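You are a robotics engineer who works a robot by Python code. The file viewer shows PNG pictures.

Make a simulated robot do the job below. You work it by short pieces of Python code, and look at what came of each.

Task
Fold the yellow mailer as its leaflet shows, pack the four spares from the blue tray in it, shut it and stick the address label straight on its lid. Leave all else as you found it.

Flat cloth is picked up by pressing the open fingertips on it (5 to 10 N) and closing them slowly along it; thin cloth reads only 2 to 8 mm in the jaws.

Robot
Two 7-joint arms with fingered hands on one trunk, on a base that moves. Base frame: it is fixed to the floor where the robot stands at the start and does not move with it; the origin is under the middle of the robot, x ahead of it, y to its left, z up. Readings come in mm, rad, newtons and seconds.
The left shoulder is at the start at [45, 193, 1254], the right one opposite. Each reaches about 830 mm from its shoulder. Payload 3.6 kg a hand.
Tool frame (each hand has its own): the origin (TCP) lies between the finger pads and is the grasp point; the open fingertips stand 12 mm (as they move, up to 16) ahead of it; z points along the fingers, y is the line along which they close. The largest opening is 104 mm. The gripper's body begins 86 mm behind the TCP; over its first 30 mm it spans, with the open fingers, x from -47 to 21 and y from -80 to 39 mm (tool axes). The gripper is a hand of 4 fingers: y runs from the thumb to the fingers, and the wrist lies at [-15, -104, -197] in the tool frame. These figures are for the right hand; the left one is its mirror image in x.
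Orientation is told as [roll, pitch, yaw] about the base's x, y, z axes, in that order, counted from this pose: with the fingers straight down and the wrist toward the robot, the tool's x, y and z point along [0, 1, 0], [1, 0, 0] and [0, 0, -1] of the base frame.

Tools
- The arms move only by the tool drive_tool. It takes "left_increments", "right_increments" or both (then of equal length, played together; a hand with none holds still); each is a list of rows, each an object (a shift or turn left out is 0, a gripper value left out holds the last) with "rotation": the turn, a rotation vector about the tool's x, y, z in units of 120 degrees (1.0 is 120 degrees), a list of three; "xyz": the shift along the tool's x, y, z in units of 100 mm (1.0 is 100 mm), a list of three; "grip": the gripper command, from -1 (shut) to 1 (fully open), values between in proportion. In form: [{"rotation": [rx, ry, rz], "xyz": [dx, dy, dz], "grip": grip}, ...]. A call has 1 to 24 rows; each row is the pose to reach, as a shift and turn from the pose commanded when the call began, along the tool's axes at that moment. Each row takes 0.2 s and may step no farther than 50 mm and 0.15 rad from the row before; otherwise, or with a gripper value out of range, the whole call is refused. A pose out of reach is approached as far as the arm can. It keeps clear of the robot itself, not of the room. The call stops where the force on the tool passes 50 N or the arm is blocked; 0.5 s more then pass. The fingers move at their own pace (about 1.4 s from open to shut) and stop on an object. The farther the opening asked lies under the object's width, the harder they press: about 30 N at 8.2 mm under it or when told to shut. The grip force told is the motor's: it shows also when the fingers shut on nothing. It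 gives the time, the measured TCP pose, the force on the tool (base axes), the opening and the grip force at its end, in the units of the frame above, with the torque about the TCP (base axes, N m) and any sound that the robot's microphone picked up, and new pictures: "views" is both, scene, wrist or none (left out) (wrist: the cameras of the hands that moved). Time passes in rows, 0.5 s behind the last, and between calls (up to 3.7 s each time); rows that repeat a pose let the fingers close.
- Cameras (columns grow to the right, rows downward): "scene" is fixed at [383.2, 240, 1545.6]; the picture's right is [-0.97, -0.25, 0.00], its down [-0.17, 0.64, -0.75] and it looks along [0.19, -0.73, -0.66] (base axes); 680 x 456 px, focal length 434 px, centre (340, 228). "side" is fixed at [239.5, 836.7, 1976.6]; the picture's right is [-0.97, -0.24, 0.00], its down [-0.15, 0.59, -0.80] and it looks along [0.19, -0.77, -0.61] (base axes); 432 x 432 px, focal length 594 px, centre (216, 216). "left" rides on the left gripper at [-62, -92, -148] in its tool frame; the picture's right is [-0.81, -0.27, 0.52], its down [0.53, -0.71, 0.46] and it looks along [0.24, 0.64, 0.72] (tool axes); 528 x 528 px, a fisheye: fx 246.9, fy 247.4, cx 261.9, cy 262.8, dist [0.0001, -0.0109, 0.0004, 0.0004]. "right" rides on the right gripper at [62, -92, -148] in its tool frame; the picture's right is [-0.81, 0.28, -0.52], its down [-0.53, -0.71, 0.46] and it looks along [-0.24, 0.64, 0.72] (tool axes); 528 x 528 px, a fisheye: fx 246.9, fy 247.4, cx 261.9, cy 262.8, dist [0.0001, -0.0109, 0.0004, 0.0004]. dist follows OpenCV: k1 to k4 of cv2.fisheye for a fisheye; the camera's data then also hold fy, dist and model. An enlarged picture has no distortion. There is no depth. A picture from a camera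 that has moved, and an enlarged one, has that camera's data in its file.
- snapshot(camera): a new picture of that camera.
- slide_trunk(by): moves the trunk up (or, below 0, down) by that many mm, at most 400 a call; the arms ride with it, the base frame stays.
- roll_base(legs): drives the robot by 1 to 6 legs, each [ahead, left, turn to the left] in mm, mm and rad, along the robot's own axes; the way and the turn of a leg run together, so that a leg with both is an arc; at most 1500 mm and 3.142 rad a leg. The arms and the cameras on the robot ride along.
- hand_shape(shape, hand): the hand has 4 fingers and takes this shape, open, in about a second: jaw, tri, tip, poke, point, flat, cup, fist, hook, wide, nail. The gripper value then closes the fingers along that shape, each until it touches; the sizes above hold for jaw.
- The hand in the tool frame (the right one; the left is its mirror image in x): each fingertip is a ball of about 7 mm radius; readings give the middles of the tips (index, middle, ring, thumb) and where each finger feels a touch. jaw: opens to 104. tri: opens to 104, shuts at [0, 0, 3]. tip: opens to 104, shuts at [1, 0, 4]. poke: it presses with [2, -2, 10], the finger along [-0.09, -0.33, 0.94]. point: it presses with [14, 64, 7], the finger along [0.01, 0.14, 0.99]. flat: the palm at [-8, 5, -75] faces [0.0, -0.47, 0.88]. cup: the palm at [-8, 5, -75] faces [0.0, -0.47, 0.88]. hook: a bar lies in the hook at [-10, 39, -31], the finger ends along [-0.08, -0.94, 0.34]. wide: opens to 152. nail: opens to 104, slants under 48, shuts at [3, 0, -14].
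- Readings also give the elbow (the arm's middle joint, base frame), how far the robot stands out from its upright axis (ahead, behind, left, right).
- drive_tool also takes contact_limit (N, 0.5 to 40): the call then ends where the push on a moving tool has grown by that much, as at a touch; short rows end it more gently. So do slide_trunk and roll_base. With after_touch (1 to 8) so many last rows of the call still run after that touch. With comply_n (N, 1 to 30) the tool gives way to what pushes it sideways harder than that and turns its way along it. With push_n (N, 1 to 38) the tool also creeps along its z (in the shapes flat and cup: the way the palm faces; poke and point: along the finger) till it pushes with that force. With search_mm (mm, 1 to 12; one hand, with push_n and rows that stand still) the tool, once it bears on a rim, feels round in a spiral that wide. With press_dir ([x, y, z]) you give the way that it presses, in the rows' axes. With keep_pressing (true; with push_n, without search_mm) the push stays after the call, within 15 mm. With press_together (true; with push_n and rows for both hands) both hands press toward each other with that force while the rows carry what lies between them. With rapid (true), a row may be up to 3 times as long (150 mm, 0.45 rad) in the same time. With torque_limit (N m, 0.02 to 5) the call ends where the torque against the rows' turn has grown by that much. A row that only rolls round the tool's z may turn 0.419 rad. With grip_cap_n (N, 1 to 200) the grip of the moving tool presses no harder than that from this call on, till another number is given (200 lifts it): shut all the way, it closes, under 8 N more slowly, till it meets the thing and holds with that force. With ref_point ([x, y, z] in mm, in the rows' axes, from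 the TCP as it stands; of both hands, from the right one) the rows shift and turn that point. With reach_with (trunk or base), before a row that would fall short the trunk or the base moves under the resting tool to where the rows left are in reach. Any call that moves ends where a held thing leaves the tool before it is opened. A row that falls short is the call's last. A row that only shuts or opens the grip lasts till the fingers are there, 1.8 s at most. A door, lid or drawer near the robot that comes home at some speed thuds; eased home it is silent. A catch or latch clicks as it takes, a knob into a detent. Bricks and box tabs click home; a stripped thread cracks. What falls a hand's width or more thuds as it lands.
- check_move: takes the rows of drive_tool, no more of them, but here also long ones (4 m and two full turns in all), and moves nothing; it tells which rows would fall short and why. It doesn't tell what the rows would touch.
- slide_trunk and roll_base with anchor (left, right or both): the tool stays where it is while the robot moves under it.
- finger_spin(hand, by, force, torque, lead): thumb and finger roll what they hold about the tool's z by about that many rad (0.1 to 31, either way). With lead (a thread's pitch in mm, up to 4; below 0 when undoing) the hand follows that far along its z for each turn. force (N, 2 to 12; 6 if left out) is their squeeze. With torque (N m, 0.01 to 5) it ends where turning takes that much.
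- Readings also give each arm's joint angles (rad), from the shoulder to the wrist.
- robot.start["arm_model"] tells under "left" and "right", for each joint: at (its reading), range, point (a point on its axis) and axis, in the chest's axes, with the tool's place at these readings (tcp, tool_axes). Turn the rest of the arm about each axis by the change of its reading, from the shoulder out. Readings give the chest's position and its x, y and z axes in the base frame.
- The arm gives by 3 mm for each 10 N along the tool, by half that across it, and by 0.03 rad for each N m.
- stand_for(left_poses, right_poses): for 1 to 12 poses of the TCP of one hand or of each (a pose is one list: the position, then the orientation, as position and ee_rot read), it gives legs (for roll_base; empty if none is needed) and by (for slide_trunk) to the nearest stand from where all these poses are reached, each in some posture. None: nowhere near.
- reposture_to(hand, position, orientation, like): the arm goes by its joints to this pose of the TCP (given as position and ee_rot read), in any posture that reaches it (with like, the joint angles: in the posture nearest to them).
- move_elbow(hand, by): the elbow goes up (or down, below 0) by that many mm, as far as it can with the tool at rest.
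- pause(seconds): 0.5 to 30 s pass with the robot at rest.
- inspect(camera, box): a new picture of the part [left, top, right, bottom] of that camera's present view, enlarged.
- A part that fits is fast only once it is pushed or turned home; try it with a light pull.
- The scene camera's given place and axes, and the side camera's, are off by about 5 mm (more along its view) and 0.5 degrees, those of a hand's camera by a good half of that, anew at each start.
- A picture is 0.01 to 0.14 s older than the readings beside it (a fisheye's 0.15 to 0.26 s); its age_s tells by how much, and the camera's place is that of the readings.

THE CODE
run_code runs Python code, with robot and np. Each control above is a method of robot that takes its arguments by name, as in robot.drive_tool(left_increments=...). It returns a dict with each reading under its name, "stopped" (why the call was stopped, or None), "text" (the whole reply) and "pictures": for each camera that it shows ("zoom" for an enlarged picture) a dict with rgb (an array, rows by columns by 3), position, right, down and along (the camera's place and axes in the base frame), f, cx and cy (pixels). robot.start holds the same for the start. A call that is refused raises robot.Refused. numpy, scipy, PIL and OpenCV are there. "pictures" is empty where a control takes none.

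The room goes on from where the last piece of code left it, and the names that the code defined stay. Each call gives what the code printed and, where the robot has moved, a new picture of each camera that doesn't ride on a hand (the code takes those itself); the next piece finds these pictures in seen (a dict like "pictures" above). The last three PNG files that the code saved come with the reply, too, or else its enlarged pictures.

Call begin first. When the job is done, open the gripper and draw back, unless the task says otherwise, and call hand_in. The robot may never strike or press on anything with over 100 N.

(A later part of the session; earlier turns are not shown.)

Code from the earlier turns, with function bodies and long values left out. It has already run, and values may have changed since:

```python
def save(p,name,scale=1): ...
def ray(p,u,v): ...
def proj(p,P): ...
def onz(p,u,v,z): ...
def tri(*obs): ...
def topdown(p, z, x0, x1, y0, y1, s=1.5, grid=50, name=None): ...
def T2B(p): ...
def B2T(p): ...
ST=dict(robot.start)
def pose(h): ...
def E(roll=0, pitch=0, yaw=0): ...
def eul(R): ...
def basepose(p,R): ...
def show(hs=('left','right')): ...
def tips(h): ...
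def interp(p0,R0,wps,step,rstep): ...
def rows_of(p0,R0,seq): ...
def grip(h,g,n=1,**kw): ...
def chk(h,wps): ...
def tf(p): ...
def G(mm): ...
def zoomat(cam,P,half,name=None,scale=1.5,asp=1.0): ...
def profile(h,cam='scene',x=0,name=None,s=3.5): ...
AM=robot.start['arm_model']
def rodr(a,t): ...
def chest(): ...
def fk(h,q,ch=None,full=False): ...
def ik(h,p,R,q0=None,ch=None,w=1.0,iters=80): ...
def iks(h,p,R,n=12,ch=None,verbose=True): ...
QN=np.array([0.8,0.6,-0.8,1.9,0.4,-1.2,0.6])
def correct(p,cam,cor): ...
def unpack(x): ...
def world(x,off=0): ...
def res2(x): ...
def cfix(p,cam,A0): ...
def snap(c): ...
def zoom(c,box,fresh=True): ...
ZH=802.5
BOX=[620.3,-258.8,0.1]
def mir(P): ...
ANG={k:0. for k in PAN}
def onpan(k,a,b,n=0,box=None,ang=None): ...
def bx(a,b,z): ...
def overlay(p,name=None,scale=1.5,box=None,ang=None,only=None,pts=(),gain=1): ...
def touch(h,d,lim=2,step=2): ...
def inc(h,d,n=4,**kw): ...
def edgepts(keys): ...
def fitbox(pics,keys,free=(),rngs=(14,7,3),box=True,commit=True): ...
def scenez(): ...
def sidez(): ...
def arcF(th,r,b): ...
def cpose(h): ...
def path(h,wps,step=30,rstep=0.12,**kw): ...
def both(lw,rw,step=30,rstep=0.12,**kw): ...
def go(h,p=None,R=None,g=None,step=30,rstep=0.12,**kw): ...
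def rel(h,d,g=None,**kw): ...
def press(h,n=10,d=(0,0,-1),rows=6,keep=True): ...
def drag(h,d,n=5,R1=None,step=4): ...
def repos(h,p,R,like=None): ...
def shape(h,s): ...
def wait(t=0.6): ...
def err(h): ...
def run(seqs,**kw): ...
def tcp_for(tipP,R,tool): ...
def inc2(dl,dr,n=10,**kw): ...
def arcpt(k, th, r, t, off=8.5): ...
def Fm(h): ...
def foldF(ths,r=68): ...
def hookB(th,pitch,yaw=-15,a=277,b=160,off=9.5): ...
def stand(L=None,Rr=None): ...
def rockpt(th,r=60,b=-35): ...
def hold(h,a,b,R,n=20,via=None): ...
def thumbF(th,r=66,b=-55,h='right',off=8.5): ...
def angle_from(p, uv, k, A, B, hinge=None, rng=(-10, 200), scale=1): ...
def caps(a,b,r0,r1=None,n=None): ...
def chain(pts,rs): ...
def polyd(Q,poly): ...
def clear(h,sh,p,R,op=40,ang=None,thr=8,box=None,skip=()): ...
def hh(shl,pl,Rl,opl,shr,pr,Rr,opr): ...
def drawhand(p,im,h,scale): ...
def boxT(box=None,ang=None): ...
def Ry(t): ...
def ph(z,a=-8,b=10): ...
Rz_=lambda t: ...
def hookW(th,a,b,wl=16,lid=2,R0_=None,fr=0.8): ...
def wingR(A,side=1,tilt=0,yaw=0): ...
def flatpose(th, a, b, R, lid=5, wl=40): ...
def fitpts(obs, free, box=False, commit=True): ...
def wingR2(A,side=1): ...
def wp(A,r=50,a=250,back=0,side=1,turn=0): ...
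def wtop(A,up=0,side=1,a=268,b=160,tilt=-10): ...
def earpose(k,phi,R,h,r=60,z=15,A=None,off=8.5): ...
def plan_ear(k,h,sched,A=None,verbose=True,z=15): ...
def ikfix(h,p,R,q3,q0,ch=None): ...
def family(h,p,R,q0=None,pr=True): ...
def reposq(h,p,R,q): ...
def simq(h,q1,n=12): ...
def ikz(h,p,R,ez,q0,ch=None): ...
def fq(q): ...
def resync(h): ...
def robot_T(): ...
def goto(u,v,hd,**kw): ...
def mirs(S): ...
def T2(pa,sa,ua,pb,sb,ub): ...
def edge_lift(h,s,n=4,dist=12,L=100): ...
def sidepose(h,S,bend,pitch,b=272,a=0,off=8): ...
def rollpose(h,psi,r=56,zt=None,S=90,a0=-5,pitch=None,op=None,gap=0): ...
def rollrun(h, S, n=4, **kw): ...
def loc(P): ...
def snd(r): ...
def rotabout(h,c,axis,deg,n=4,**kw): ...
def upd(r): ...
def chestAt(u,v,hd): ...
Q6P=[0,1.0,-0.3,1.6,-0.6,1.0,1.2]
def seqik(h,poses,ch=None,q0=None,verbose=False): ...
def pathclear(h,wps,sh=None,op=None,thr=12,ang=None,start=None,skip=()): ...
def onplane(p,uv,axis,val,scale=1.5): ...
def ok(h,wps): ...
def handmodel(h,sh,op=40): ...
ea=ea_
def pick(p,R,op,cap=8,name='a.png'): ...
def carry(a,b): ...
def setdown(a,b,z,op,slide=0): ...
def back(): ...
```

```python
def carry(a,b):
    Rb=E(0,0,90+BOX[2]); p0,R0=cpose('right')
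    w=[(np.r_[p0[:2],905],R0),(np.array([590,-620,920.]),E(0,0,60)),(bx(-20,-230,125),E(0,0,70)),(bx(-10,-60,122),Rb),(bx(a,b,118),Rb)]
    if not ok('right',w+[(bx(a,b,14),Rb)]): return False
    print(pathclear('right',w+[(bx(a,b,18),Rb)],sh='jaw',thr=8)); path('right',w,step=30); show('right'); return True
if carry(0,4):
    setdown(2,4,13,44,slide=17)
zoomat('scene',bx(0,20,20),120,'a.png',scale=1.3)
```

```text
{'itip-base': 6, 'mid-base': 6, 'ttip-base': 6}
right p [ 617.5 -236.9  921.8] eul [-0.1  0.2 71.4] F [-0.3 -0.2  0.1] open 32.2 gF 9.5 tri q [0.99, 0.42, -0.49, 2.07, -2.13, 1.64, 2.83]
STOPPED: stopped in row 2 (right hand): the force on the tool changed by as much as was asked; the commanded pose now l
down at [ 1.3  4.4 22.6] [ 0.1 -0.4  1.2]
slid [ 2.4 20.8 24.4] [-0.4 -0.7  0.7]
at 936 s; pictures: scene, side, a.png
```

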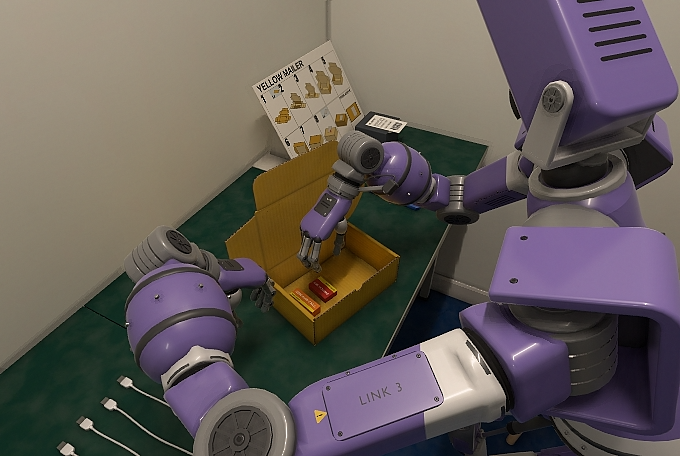

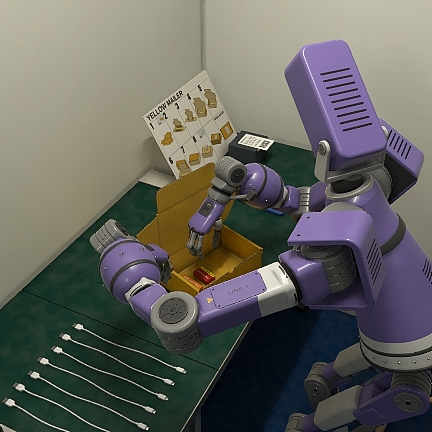

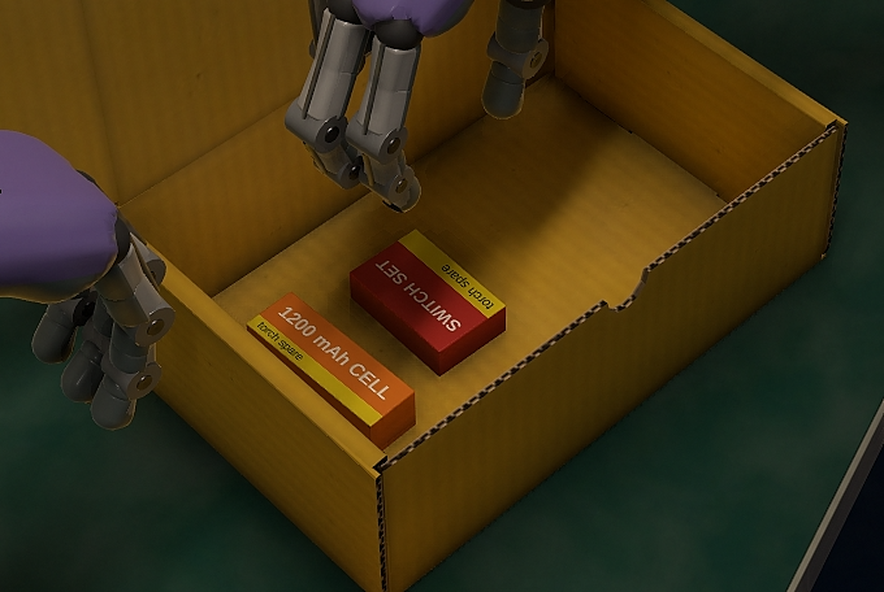

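```python
if back():
    wait(0.6)
    Zs=zoomat('scene',[680,-680,815],90)
    topdown(Zs,816.5,600,770,-780,-590,s=4,grid=20,name='b.png')
    Zt=zoomat('right',[680,-680,815],80)
    topdown(Zt,816.5,600,770,-780,-590,s=4,grid=20,name='a.png')
```

```text
at 940 s; pictures: scene, side, b.png, a.png
```

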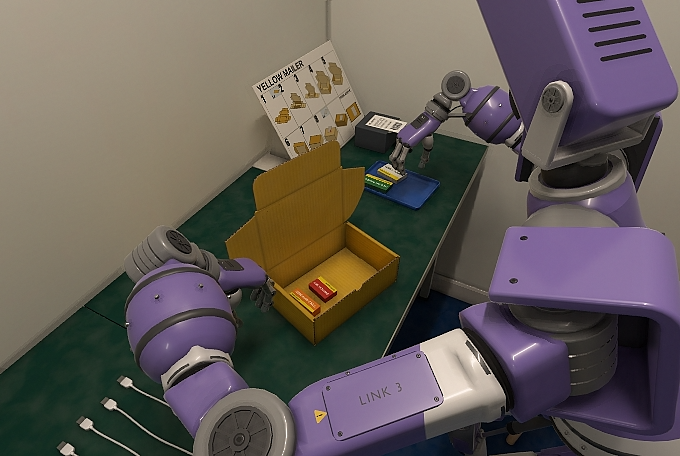

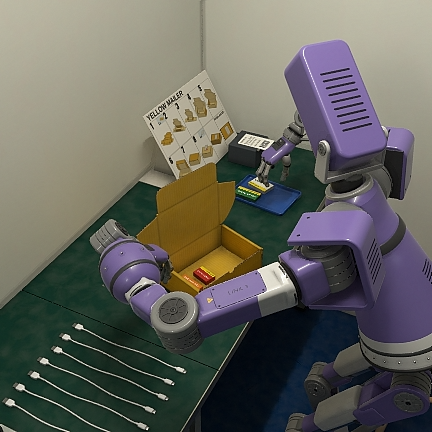

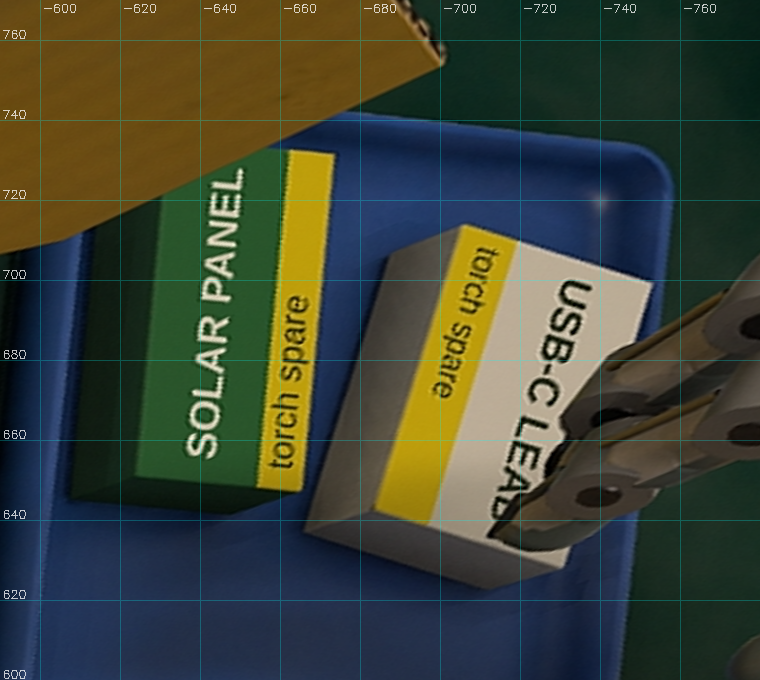

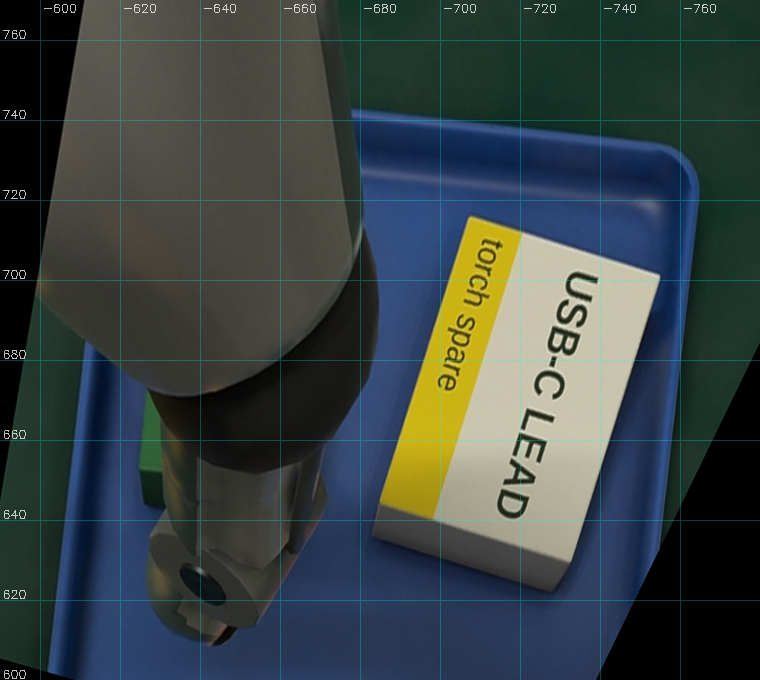

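```python
okk=pick(np.array([672,-717.5,815.5]),E(0,0,-17.3),84); show('right')
zoomat('scene',[672,-717,825],80,'b.png',scale=1.2)
```

```text
err [-2.1  0.1  0.8]
right p [ 672.5 -716.7  815.7] eul [  0.1  -0.3 -17.4] F [ 0.6 -0.3  0.5] open 84.7 gF 0.1 tri q [0.62, 0.51, 0.54, 1.53, -2.66, 1.3, 2.95]
None
right p [ 672.5 -716.7  815.7] eul [  0.1  -0.3 -17.4] F [ 0.6 -0.3  0.5] open 84.7 gF 0.1 tri q [0.62, 0.51, 0.54, 1.53, -2.66, 1.3, 2.95]
at 945 s; pictures: scene, side, a.png, b.png
```

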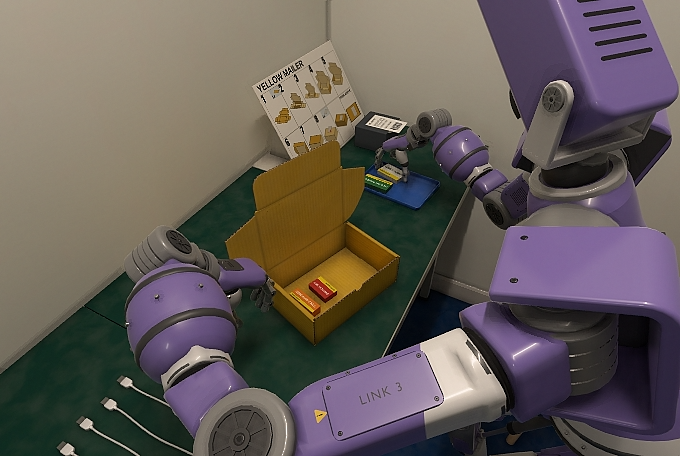

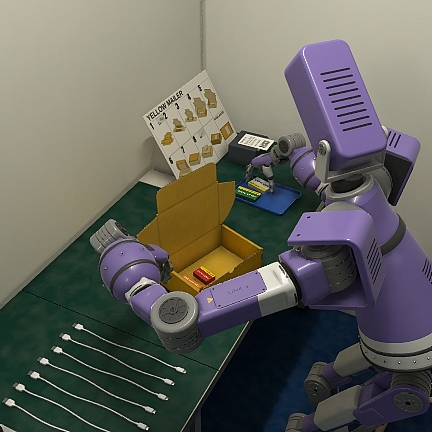

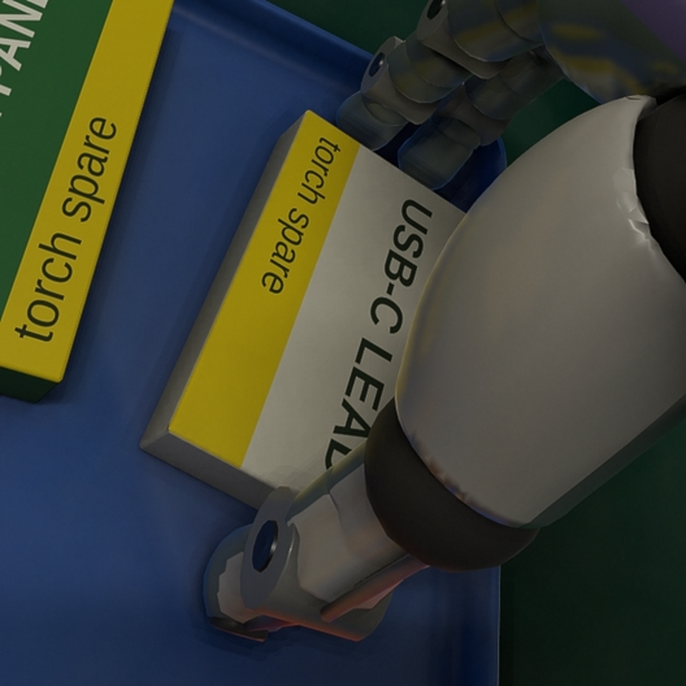

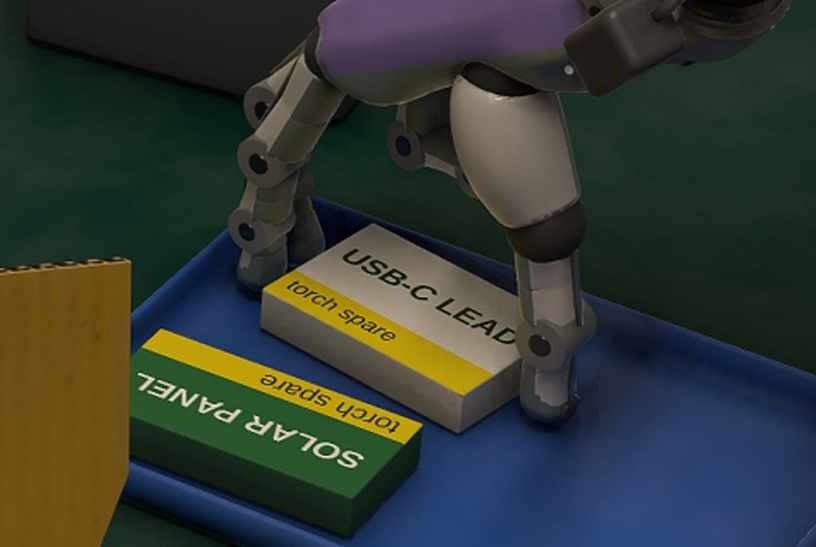

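```python
grip('right',-1,n=2,grip_cap_n=10); show('right'); print(ST['right_touch'])
rel('right',[0,0,40],step=8); show('right')
Zs=zoomat('scene',bx(0,20,10),110); print([np.round(loc(onz(Zs,*uv,ZH+15)),1) for uv in [(300,200)]])
if ST['right_opening']>60 and carry(3,-56):
    setdown(8,-56,12,80,slide=8)
zoomat('scene',bx(0,0,20),120,'a.png',scale=1.3)
```

```text
right p [ 672.5 -716.7  815.8] eul [  0.1  -0.3 -17.4] F [-0.  -0.3 -0.5] open 70.8 gF 9.6 tri q [0.62, 0.51, 0.54, 1.53, -2.66, 1.3, 2.95]
[[7.9, 36.8, 4.5], [-8.8, 37.4, 3.6], None, [0.4, -37.5, 2.9]]
right p [ 672.1 -716.5  855.2] eul [  0.1  -0.3 -17.4] F [0.1 0.3 0.6] open 70.8 gF 9.9 tri q [0.65, 0.55, 0.55, 1.61, -2.65, 1.41, 2.99]
[array([23.8, 25.7, 15. ])]
{'thumb-eFR': 7, 'ttip-eFR': 7, 'itip-base': 6, 'mid-base': 6, 'ttip-base': 6}
right p [ 602.6 -294.5  920. ] eul [-0.1  0.3 71.4] F [-0.2  0.5  0.7] open 70.6 gF 10.0 tri q [0.87, 0.53, -0.33, 2.15, -2.03, 1.67, 2.75]
STOPPED: stopped in row 7 (right hand): the force on the tool changed by as much as was asked; the commanded pose now l
down at [  7.  -56.2  12.5] [ 0.3  0.3 -0.2]
slid [  7.4 -49.2  13.9] [-0.5  0.5  0.9]
at 966 s; pictures: scene, side, a.png
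```

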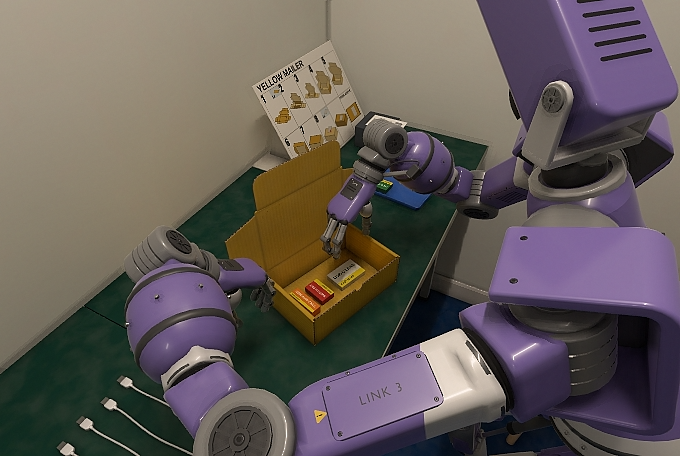

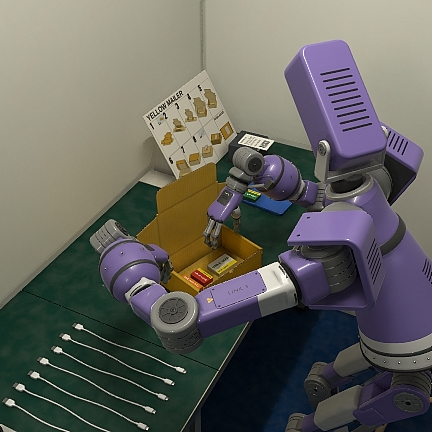

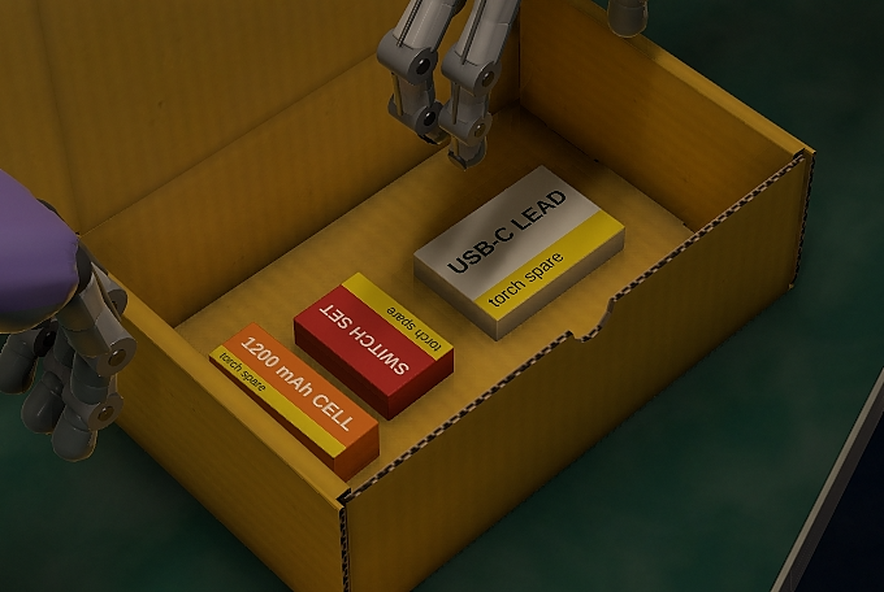

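```python
if back():
    okk=pick(np.array([691,-652,823.]),E(0,0,84.5),56,name='a.png'); show('right'); print(tips('right'))
    zoomat('scene',[690,-645,825],70,'b.png',scale=1.2)
```

```text
err [ 0.   1.2 -0.7]
STOPPED: stopped in row 8 (right hand): the force on the tool changed by as much as was asked; the commanded pose now l
right p [ 691.4 -649.3  827.8] eul [ 0.1 -0.3 84.4] F [ 0.7 -0.1  0.9] open 55.3 gF 0.1 tri q [1.36, 0.77, -0.31, 0.49, -1.83, 1.74, 1.18]
[[11.8, 37.3, 12.1], None, None, None]
right p [ 691.4 -649.3  827.8] eul [ 0.1 -0.3 84.4] F [ 0.7 -0.1  0.9] open 55.3 gF 0.1 tri q [1.36, 0.77, -0.31, 0.49, -1.83, 1.74, 1.18]
[[ 685.3 -614.   823.5]
 [ 703.4 -614.9  823.7]
 [ 715.8 -658.2  883.5]
 [ 687.8 -684.7  824.4]]
at 973 s; pictures: scene, side, a.png, b.png
```

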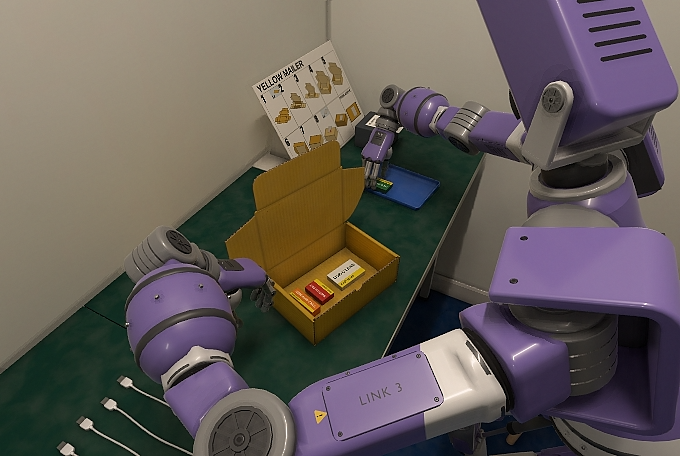

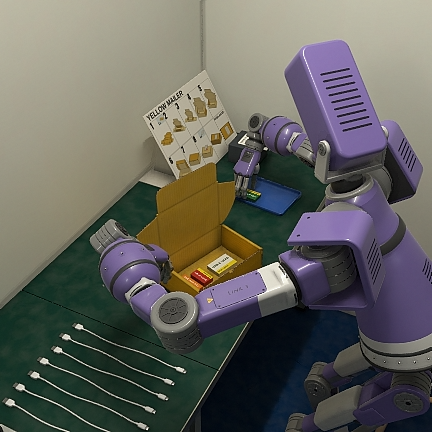

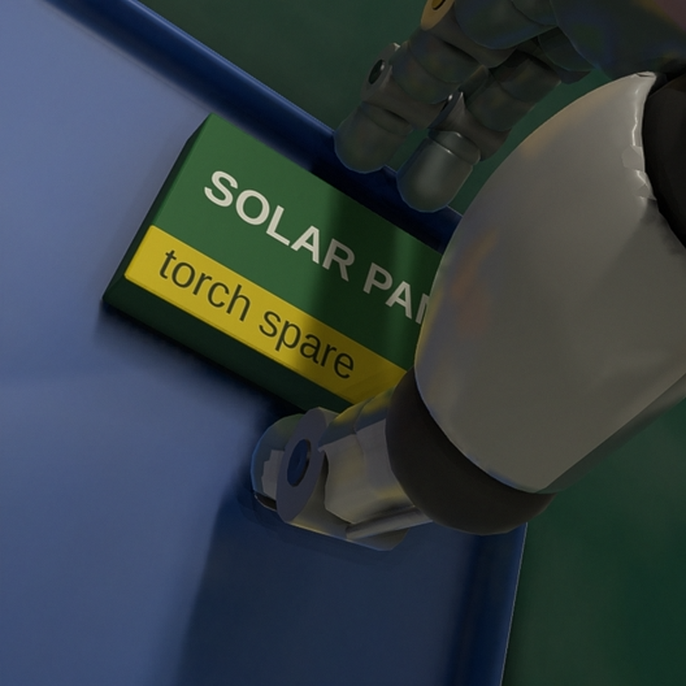

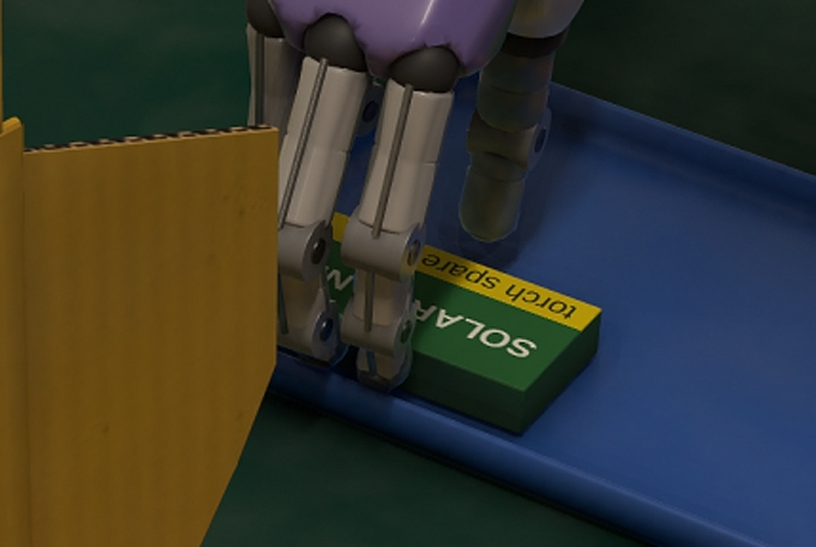

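```python
resync('right'); p,R=cpose('right'); print(ok('right',[(p+[0,-14,-12],R)]))
rel('right',[0,0,1],step=1)
rel('right',[-0.6,-6,0],step=1.5); wait(0.5)
for i in range(4):
    r=rel('right',[0,0,-5],step=1,contact_limit=2); print(tips('right')[0],ST['right_touch'],Fm('right'))
    if pose('right')[0][2]<817.5: break
    rel('right',[-0.3,-3,0],step=1,contact_limit=4)
show('right'); zoomat('scene',[690,-645,825],70,'b.png',scale=1.2); zoomat('right',pose('right')[0],60,'a.png',scale=1.2)
```

```text
right hand would fall short: row 1 (row 1: the arm is stretched; short by 8.0 mm and 0.0 rad; the last pose is in reach with the trunk moved by -50.0 mm; with reach_with the robot looks for a place from which the rows are in reach)
right fingertips at the last pose, as now bent (base frame): [[530.0, -766.0, 810.0], [547.0, -772.0, 810.0], [549.0, -817.0, 869.0], [516.0, -836.0, 811.0]]
False
[ 684.6 -621.6  818. ] None [ 0.4 -0.   0. ]
[ 684.  -625.2  813.8] None [-0.7 -0.2  0. ]
  >> right hand out of reach, approached as far as the arm can: row 4 (row 4: the arm is stretched; short by 3.0 mm and 0.0 rad)
STOPPED: stopped in row 4 (right hand): the force on the tool changed by as much as was asked; the commanded pose now l
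[ 681.6 -626.5  811.5] [None, [-12.8, 34.1, 11.6], None, None] [-0.3  0.1  0. ]
right p [ 687.7 -661.8  815.8] eul [ 0.1 -0.2 84.4] F [-0.3  0.1  0. ] open 55.8 gF 0.0 tri q [1.53, 0.73, -0.43, 0.17, -1.86, 1.69, 0.99]
at 983 s; pictures: scene, side, b.png, a.png
```

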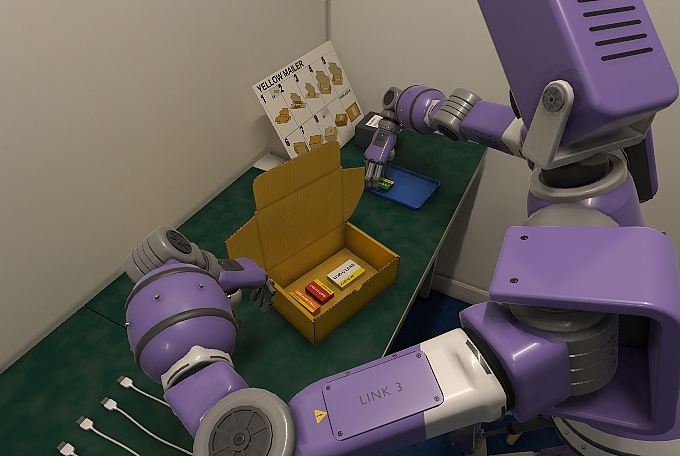

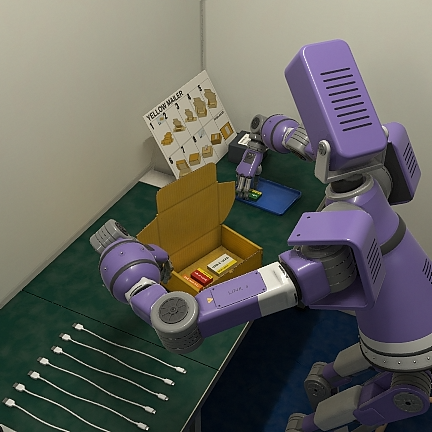

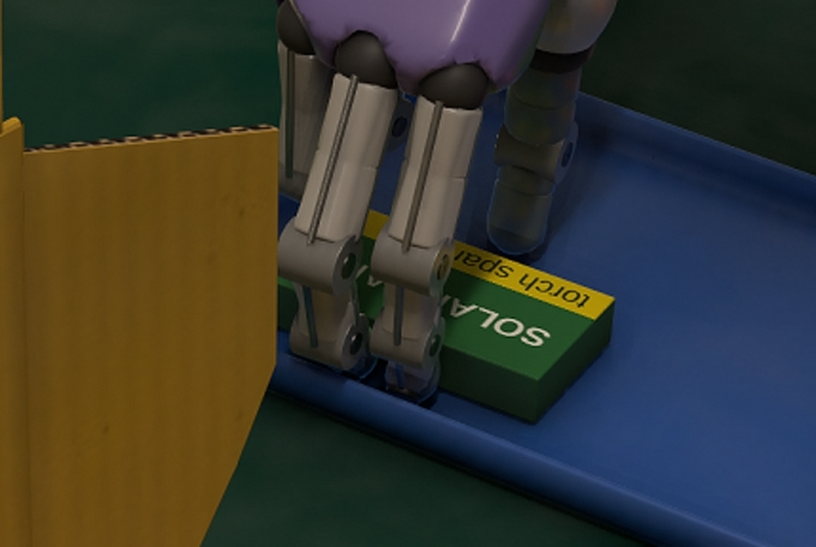

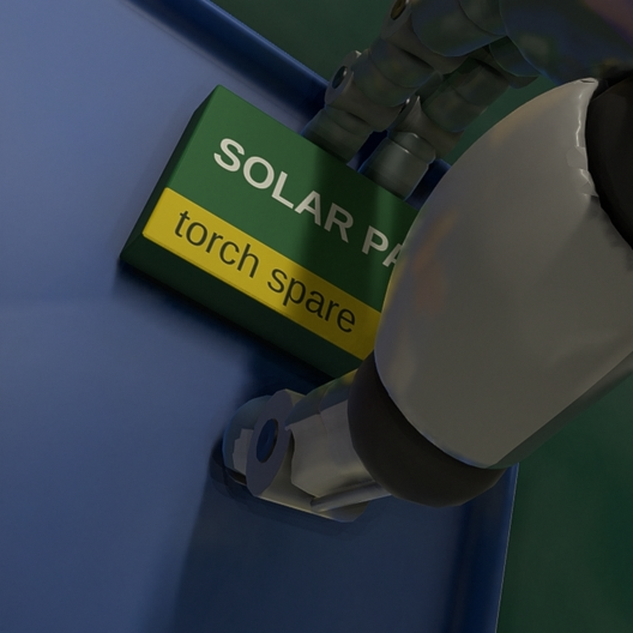

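```python
resync('right'); rel('right',[0,1,1],step=1)
grip('right',-1,n=2,grip_cap_n=10); show('right'); print(ST['right_touch'])
rel('right',[-6,0,40],step=8); show('right')
zoomat('scene',pose('right')[0],80,'b.png',scale=1.0)
if ST['right_opening']>30 and carry(3,-45):
    setdown(5,-45,25,52)
zoomat('scene',bx(0,0,20),120,'a.png',scale=1.3)
```

```text
right p [ 688.2 -660.7  816.1] eul [ 0.1 -0.2 84.9] F [-0.7 -0.6  0.1] open 37.3 gF 10.1 tri q [1.48, 0.75, -0.41, 0.27, -1.84, 1.71, 1.04]
[[9.0, 19.4, 4.3], [-8.8, 20.5, 3.9], None, [-0.1, -22.4, 4.2]]
right p [ 682.6 -661.5  856.2] eul [ 0.1 -0.2 84.9] F [ 0.2 -0.1 -0.6] open 37.0 gF 10.2 tri q [1.32, 0.85, -0.33, 0.64, -1.74, 1.79, 1.26]
{'itip-base': 6, 'mid-base': 6, 'ttip-base': 6}
right p [ 608.2 -286.5  920.4] eul [ 0.2  0.1 71.3] F [ 0.3 -0.1 -0.9] open 36.5 gF 10.1 tri q [0.98, 0.66, -0.5, 2.12, -1.96, 1.5, 2.83]
STOPPED: stopped in row 8 (right hand): the force on the tool changed by as much as was asked; the commanded pose now l
down at [  6.4 -44.1  27.3] [-0.   0.1  1.4]
at 1002 s; pictures: scene, side, b.png, a.png
```

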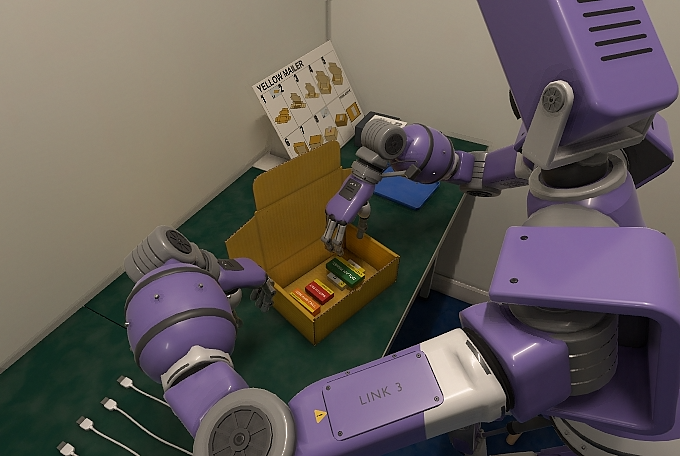

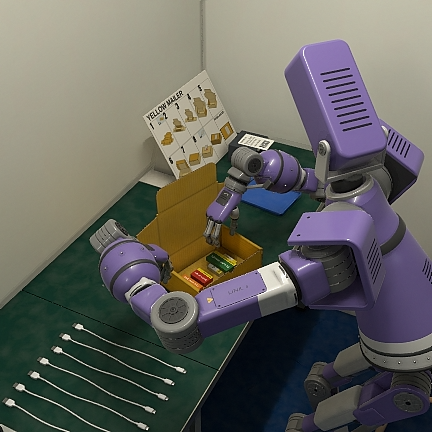

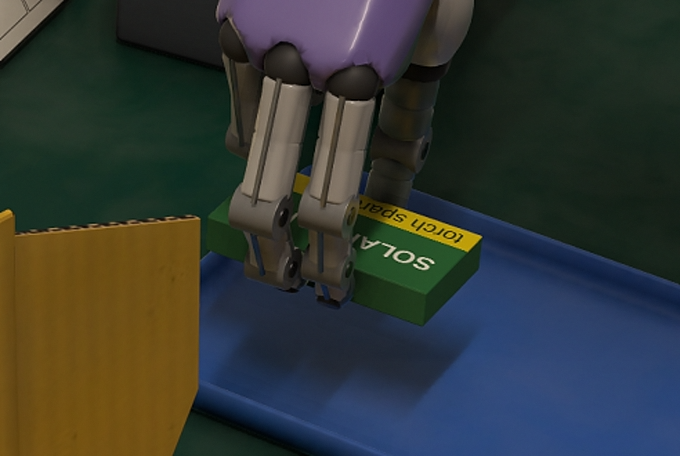

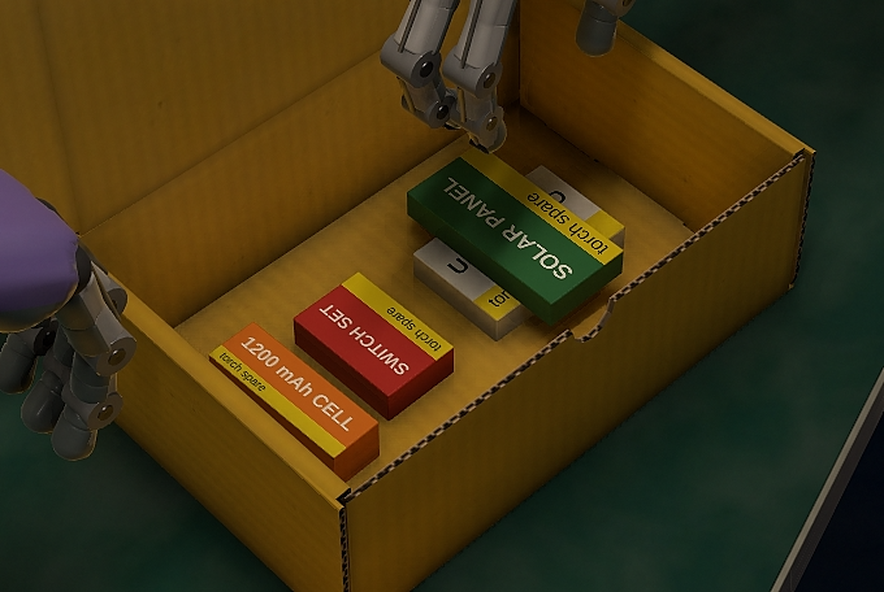

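```python
BOX0=list(BOX); ANG0=dict(ANG)
def wside(w,side,r=50,s=92,tilt=70,lag=0,A=None):
    k='wL' if side==1 else 'wR'; A=dict(A or {}); A[k]=w; P=onpan(k,158+s,side*(113+r),0,ang=A)
    A[k]=w-lag; return P,wtop(A,side=side,tilt=-tilt)[1]
def tuckp(t,r=52,b=0,lag=0,A=None,yaw=0):
    A=dict(A or {}); A['tuck']=t; P=onpan('tuck',313+r,b,0,ang=A); A['tuck']=t-lag
    Rw=boxT(ang=A)['tuck'][0]; y=-Rw[:,2]; z=-Rw[:,0]; R=np.stack([np.cross(y,z),y,z],1)
    return P,R@rodr(np.array([0,1.,0]),np.radians(yaw))
def bestseq(h,poses,ch=None,n=10,seed=0):
    lim=np.array(AM[h]['range']); rng=np.random.default_rng(seed); res=[]
    for i in range(n):
        q=lim[:,0]+(lim[:,1]-lim[:,0])*(0.2+0.6*rng.random(7)) if i>1 else np.array([QN,Q6P][i] if not isinstance(QN,dict) else [QN[h],Q6P][i],float)
        qs=[];ms=[];good=True
        for j,(p,R) in enumerate(poses):
            qn,e,m,pts=ik(h,p,R,q,ch,iters=80 if j==0 else 30)
            if e>1 or (j and np.abs(qn-q).max()>0.9): good=False;break
            q=qn;qs.append(q);ms.append(m)
        res.append((len(qs),round(min(ms),2) if ms else 0,qs))
    res.sort(key=lambda x:(-x[0],-x[1])); return res[0]
print(QN, AM['left']['range'])
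for u in (580,620):
    BOX[:]=[u,-206,1.8]; ANG.update(B=88,lid=-1)
    for tilt in (50,70,90):
        ws=np.arange(0,111,10); P=[wside(w,1,tilt=tilt,lag=0.2*w) for w in ws]
        n,m,qs=bestseq('left',P); print(u,tilt,n,len(P),m,fq(qs[0]) if qs else None,fq(qs[-1]) if qs else None)
    for yaw in (0,25,-25):
        P=[tuckp(t,b=-40,lag=-20+0.4*t,yaw=yaw) for t in np.arange(0,111,10)]
        n,m,qs=bestseq('right',P); print('tuck',u,yaw,n,len(P),m,fq(qs[0]) if qs else None,fq(qs[-1]) if qs else None)
BOX[:]=BOX0; ANG.update(ANG0)
```

```text
[ 0.8  0.6 -0.8  1.9  0.4 -1.2  0.6] [[-1.15192, 2.96706], [-0.40143, 2.56563], [-2.56563, 2.56563], [0.03491, 2.51327], [-2.86234, 2.86234], [-2.00713, 2.00713], [-3.00197, 3.00197]]
580 50 4 12 0.08 [0.72, 0.99, -0.29, 2.08, 1.31, -0.88, 0.88] [0.51, 0.87, -0.2, 2.44, 0.59, -1.11, 1.57]
580 70 5 12 0.06 [0.51, 0.7, -0.01, 1.95, 1.57, -0.9, 0.59] [0.18, 0.41, 0.04, 2.45, 0.48, -0.88, 1.37]
580 90 12 12 0.11 [0.47, 0.37, 0.19, 1.8, 1.74, -1.05, 0.41] [0.29, 0.0, -0.79, 2.11, -1.57, -1.38, 2.68]
tuck 580 0 3 12 0.04 [2.21, 0.65, -1.56, 2.3, 0.82, -1.63, 1.62] [2.16, 0.63, -1.64, 2.47, 0.53, -1.78, 1.75]
tuck 580 25 2 12 0.05 [1.69, 0.88, -1.07, 2.37, 0.72, -1.31, 1.5] [1.64, 0.91, -1.1, 2.46, 0.56, -1.3, 1.54]
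tuck 580 -25 12 12 0.04 [1.06, -0.37, -0.56, 2.12, -0.89, -1.97, -0.15] [0.51, 0.19, -1.01, 2.0, -1.91, -1.33, 1.31]
620 50 12 12 0.04 [0.88, 0.9, -0.38, 1.92, 1.32, -0.92, 0.81] [0.59, -0.3, -0.6, 2.13, -1.18, -1.79, 1.77]
620 70 12 12 0.05 [0.67, 0.65, -0.08, 1.8, 1.55, -0.94, 0.56] [0.45, -0.15, -0.69, 2.14, -1.28, -1.52, 2.18]
620 90 12 12 0.2 [0.6, 0.36, 0.14, 1.66, 1.71, -1.06, 0.38] [0.39, -0.03, -0.73, 2.01, -1.5, -1.36, 2.67]
tuck 620 0 12 12 0.03 [2.14, 0.64, -1.51, 2.16, 0.78, -1.57, 1.5] [0.56, 0.46, -0.92, 2.11, -1.69, -1.0, 1.65]
tuck 620 25 12 12 0.01 [1.65, 0.83, -1.02, 2.22, 0.73, -1.26, 1.38] [0.2, 0.06, -0.18, 2.12, -0.62, 0.31, 0.78]
tuck 620 -25 12 12 0.07 [1.15, -0.3, -0.51, 1.99, -0.76, -1.93, -0.06] [0.61, 0.18, -0.97, 1.92, -1.83, -1.31, 1.34]
at 1002 s; pictures: none, as the robot has not moved
```

```python
def standrel(D,off=0,dh=0):
    y=np.radians(BOX[2]); return (BOX[0]-D*np.cos(y)-off*np.sin(y),BOX[1]-D*np.sin(y)+off*np.cos(y),BOX[2]+dh)
print(chest())
for D in (480,520,560):
    ch=chestAt(*standrel(D))
    for tilt in (70,90,105):
        P=[wside(w,1,tilt=tilt,lag=-10+0.3*w) for w in np.arange(0,111,10)]
        n,m,qs=bestseq('left',P,ch,n=6); print(D,tilt,n,m,fq(qs[0]) if qs else None,fq(qs[-1]) if qs else None)
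    for yaw in (0,-25,-50):
        P=[tuckp(t,b=-40,lag=-20+0.4*t,yaw=yaw) for t in np.arange(0,111,10)]
        n,m,qs=bestseq('right',P,ch,n=6); print('  tuck',D,yaw,np.round(P[0][1][:,2],2),n,m,fq(qs[0]) if qs else None,fq(qs[-1]) if qs else None)
    print('  hold',bestseq('right',[(bx(0,-119.5,30),E(0,0,90+BOX[2]))],ch,n=6)[1:])
```

```text
(array([ 229.3, -203.6, 1202.1]), array([[ 0.9, -0. ,  0.4],
       [ 0. ,  1. ,  0. ],
       [-0.4,  0. ,  0.9]]))
480 70 12 0.19 [0.73, 0.67, -0.15, 1.77, 1.39, -0.79, 0.73] [0.56, -0.13, -0.59, 2.05, -1.16, -1.49, 2.17]
480 90 12 0.31 [0.64, 0.35, 0.12, 1.63, 1.62, -0.89, 0.43] [0.48, -0.04, -0.63, 1.94, -1.4, -1.27, 2.66]
480 105 12 0.43 [1.21, 1.0, -1.33, 1.5, 0.88, 0.66, 2.01] [0.51, 0.02, -0.68, 1.78, 1.52, 1.27, -0.06]
  tuck 480 0 [ 0.3 -0.1 -1. ] 12 0.2 [2.08, 0.56, -1.46, 1.96, 0.74, -1.51, 1.39] [0.7, 0.4, -0.93, 1.97, -1.63, -0.99, 1.67]
  tuck 480 -25 [ 0.1 -0.5 -0.9] 12 0.11 [1.28, -0.23, -0.54, 1.79, -0.61, -1.9, 0.11] [0.74, 0.13, -0.97, 1.77, -1.75, -1.32, 1.37]
  tuck 480 -50 [-0.1 -0.8 -0.6] 12 0.08 [1.28, -0.32, -0.66, 1.54, -0.99, -1.85, -0.03] [0.85, -0.13, -0.93, 1.39, -1.92, -1.64, 1.23]
  hold (np.float64(0.89), [array([ 1.6,  0.8, -1.5,  1.6, -1.3,  0.9,  2.1])])
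520 70 12 0.28 [0.87, 0.6, -0.18, 1.59, 1.4, -0.84, 0.65] [0.68, -0.13, -0.55, 1.93, -1.09, -1.47, 2.2]
520 90 12 0.38 [1.52, 1.0, -1.58, 1.45, 0.79, 0.48, 2.08] [0.61, -0.02, -0.62, 1.82, 1.82, 1.29, -0.45]
520 105 12 0.41 [1.34, 0.9, -1.44, 1.32, 0.86, 0.7, 2.1] [0.62, 0.01, -0.66, 1.65, 1.58, 1.26, -0.04]
  tuck 520 0 [ 0.3 -0.1 -1. ] 12 0.33 [2.01, 0.51, -1.38, 1.8, 0.7, -1.46, 1.26] [0.8, 0.38, -0.93, 1.85, -1.58, -0.98, 1.73]
  tuck 520 -25 [ 0.1 -0.5 -0.9] 12 0.15 [1.41, -0.13, -0.61, 1.62, -0.42, -1.85, 0.27] [0.84, 0.11, -0.96, 1.64, -1.69, -1.32, 1.43]
  tuck 520 -50 [-0.1 -0.8 -0.6] 12 0.13 [1.41, -0.27, -0.69, 1.36, -0.83, -1.82, 0.1] [0.96, -0.15, -0.92, 1.23, -1.83, -1.65, 1.3]
  hold (np.float64(1.0), [array([ 1.6,  0.7, -1.5,  1.4, -1.2,  1. ,  2. ])])
560 70 12 0.28 [1.0, 0.52, -0.2, 1.39, 1.4, -0.87, 0.55] [0.79, -0.12, -0.52, 1.78, -1.03, -1.45, 2.24]
560 90 12 0.29 [0.93, 0.28, 0.09, 1.25, 1.6, -0.95, 0.29] [0.7, -0.08, -0.55, 1.68, -1.32, -1.22, 2.71]
560 105 12 0.4 [1.44, 0.78, -1.53, 1.1, 0.83, 0.76, 2.22] [0.74, -0.0, -0.65, 1.51, 1.63, 1.25, 0.01]
  tuck 560 0 [ 0.3 -0.1 -1. ] 12 0.47 [1.94, 0.44, -1.28, 1.62, 0.65, -1.4, 1.12] [0.91, 0.36, -0.95, 1.72, -1.55, -0.97, 1.8]
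  tuck 560 -25 [ 0.1 -0.5 -0.9] 12 0.22 [1.61, 0.01, -0.81, 1.43, -0.12, -1.79, 0.5] [0.95, 0.1, -0.97, 1.5, -1.63, -1.32, 1.5]
  tuck 560 -50 [-0.1 -0.8 -0.6] 12 0.18 [1.61, -0.18, -0.88, 1.14, -0.52, -1.81, 0.31] [1.09, -0.19, -0.93, 1.03, -1.74, -1.66, 1.4]
  hold (np.float64(0.92), [array([ 1.7,  0.6, -1.4,  1.1, -1.2,  1.1,  1.9])])
at 1002 s; pictures: none, as the robot has not moved
```

```python
rel('right',[0,0,15]-ea*25,step=20)
st=standrel(520); print(st)
goto(*st); resync('left'); resync('right'); show()
pics=[scenez(),snap('left'),snap('right'),sidez()]
x=fitbox(pics,['base','SL','SR','lid','tuck','F','wL','wR'],free=('B','wL','wR','tuck'),rngs=(5,3),commit=False)
overlay(pics[0],'a.png'); overlay(pics[1],'b.png',1.6); overlay(pics[2],'c.png',1.6)
```

```text
(np.float64(124.64350545268155), np.float64(-76.04060345977638), np.float64(-18.668469905654366))
None (array([124.8, -76.3]), np.float64(-18.85031145980409))
left p [636.9 -85.3 932.2] eul [  -0.4    0.2 -129. ] F [ 0.2 -0.6  0.1] open 37.3 gF 0.0 jaw q [1.66, 0.8, -1.21, 1.48, -1.21, 1.47, 1.83]
right p [ 469.8 -283.6  934.9] eul [-0.   0.1 50.6] F [-0.1  0.5 -0.4] open 51.8 gF 0.0 tri q [0.96, 0.66, -0.49, 2.24, -1.97, 1.54, 2.93]
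fit [ 619.  -242.6  -19.    88.2   -2.3   -0.2    0.8] n [35, 46, 38, 51] rms 0.68
at 1007 s; pictures: scene, side, a.png, b.png, c.png
```

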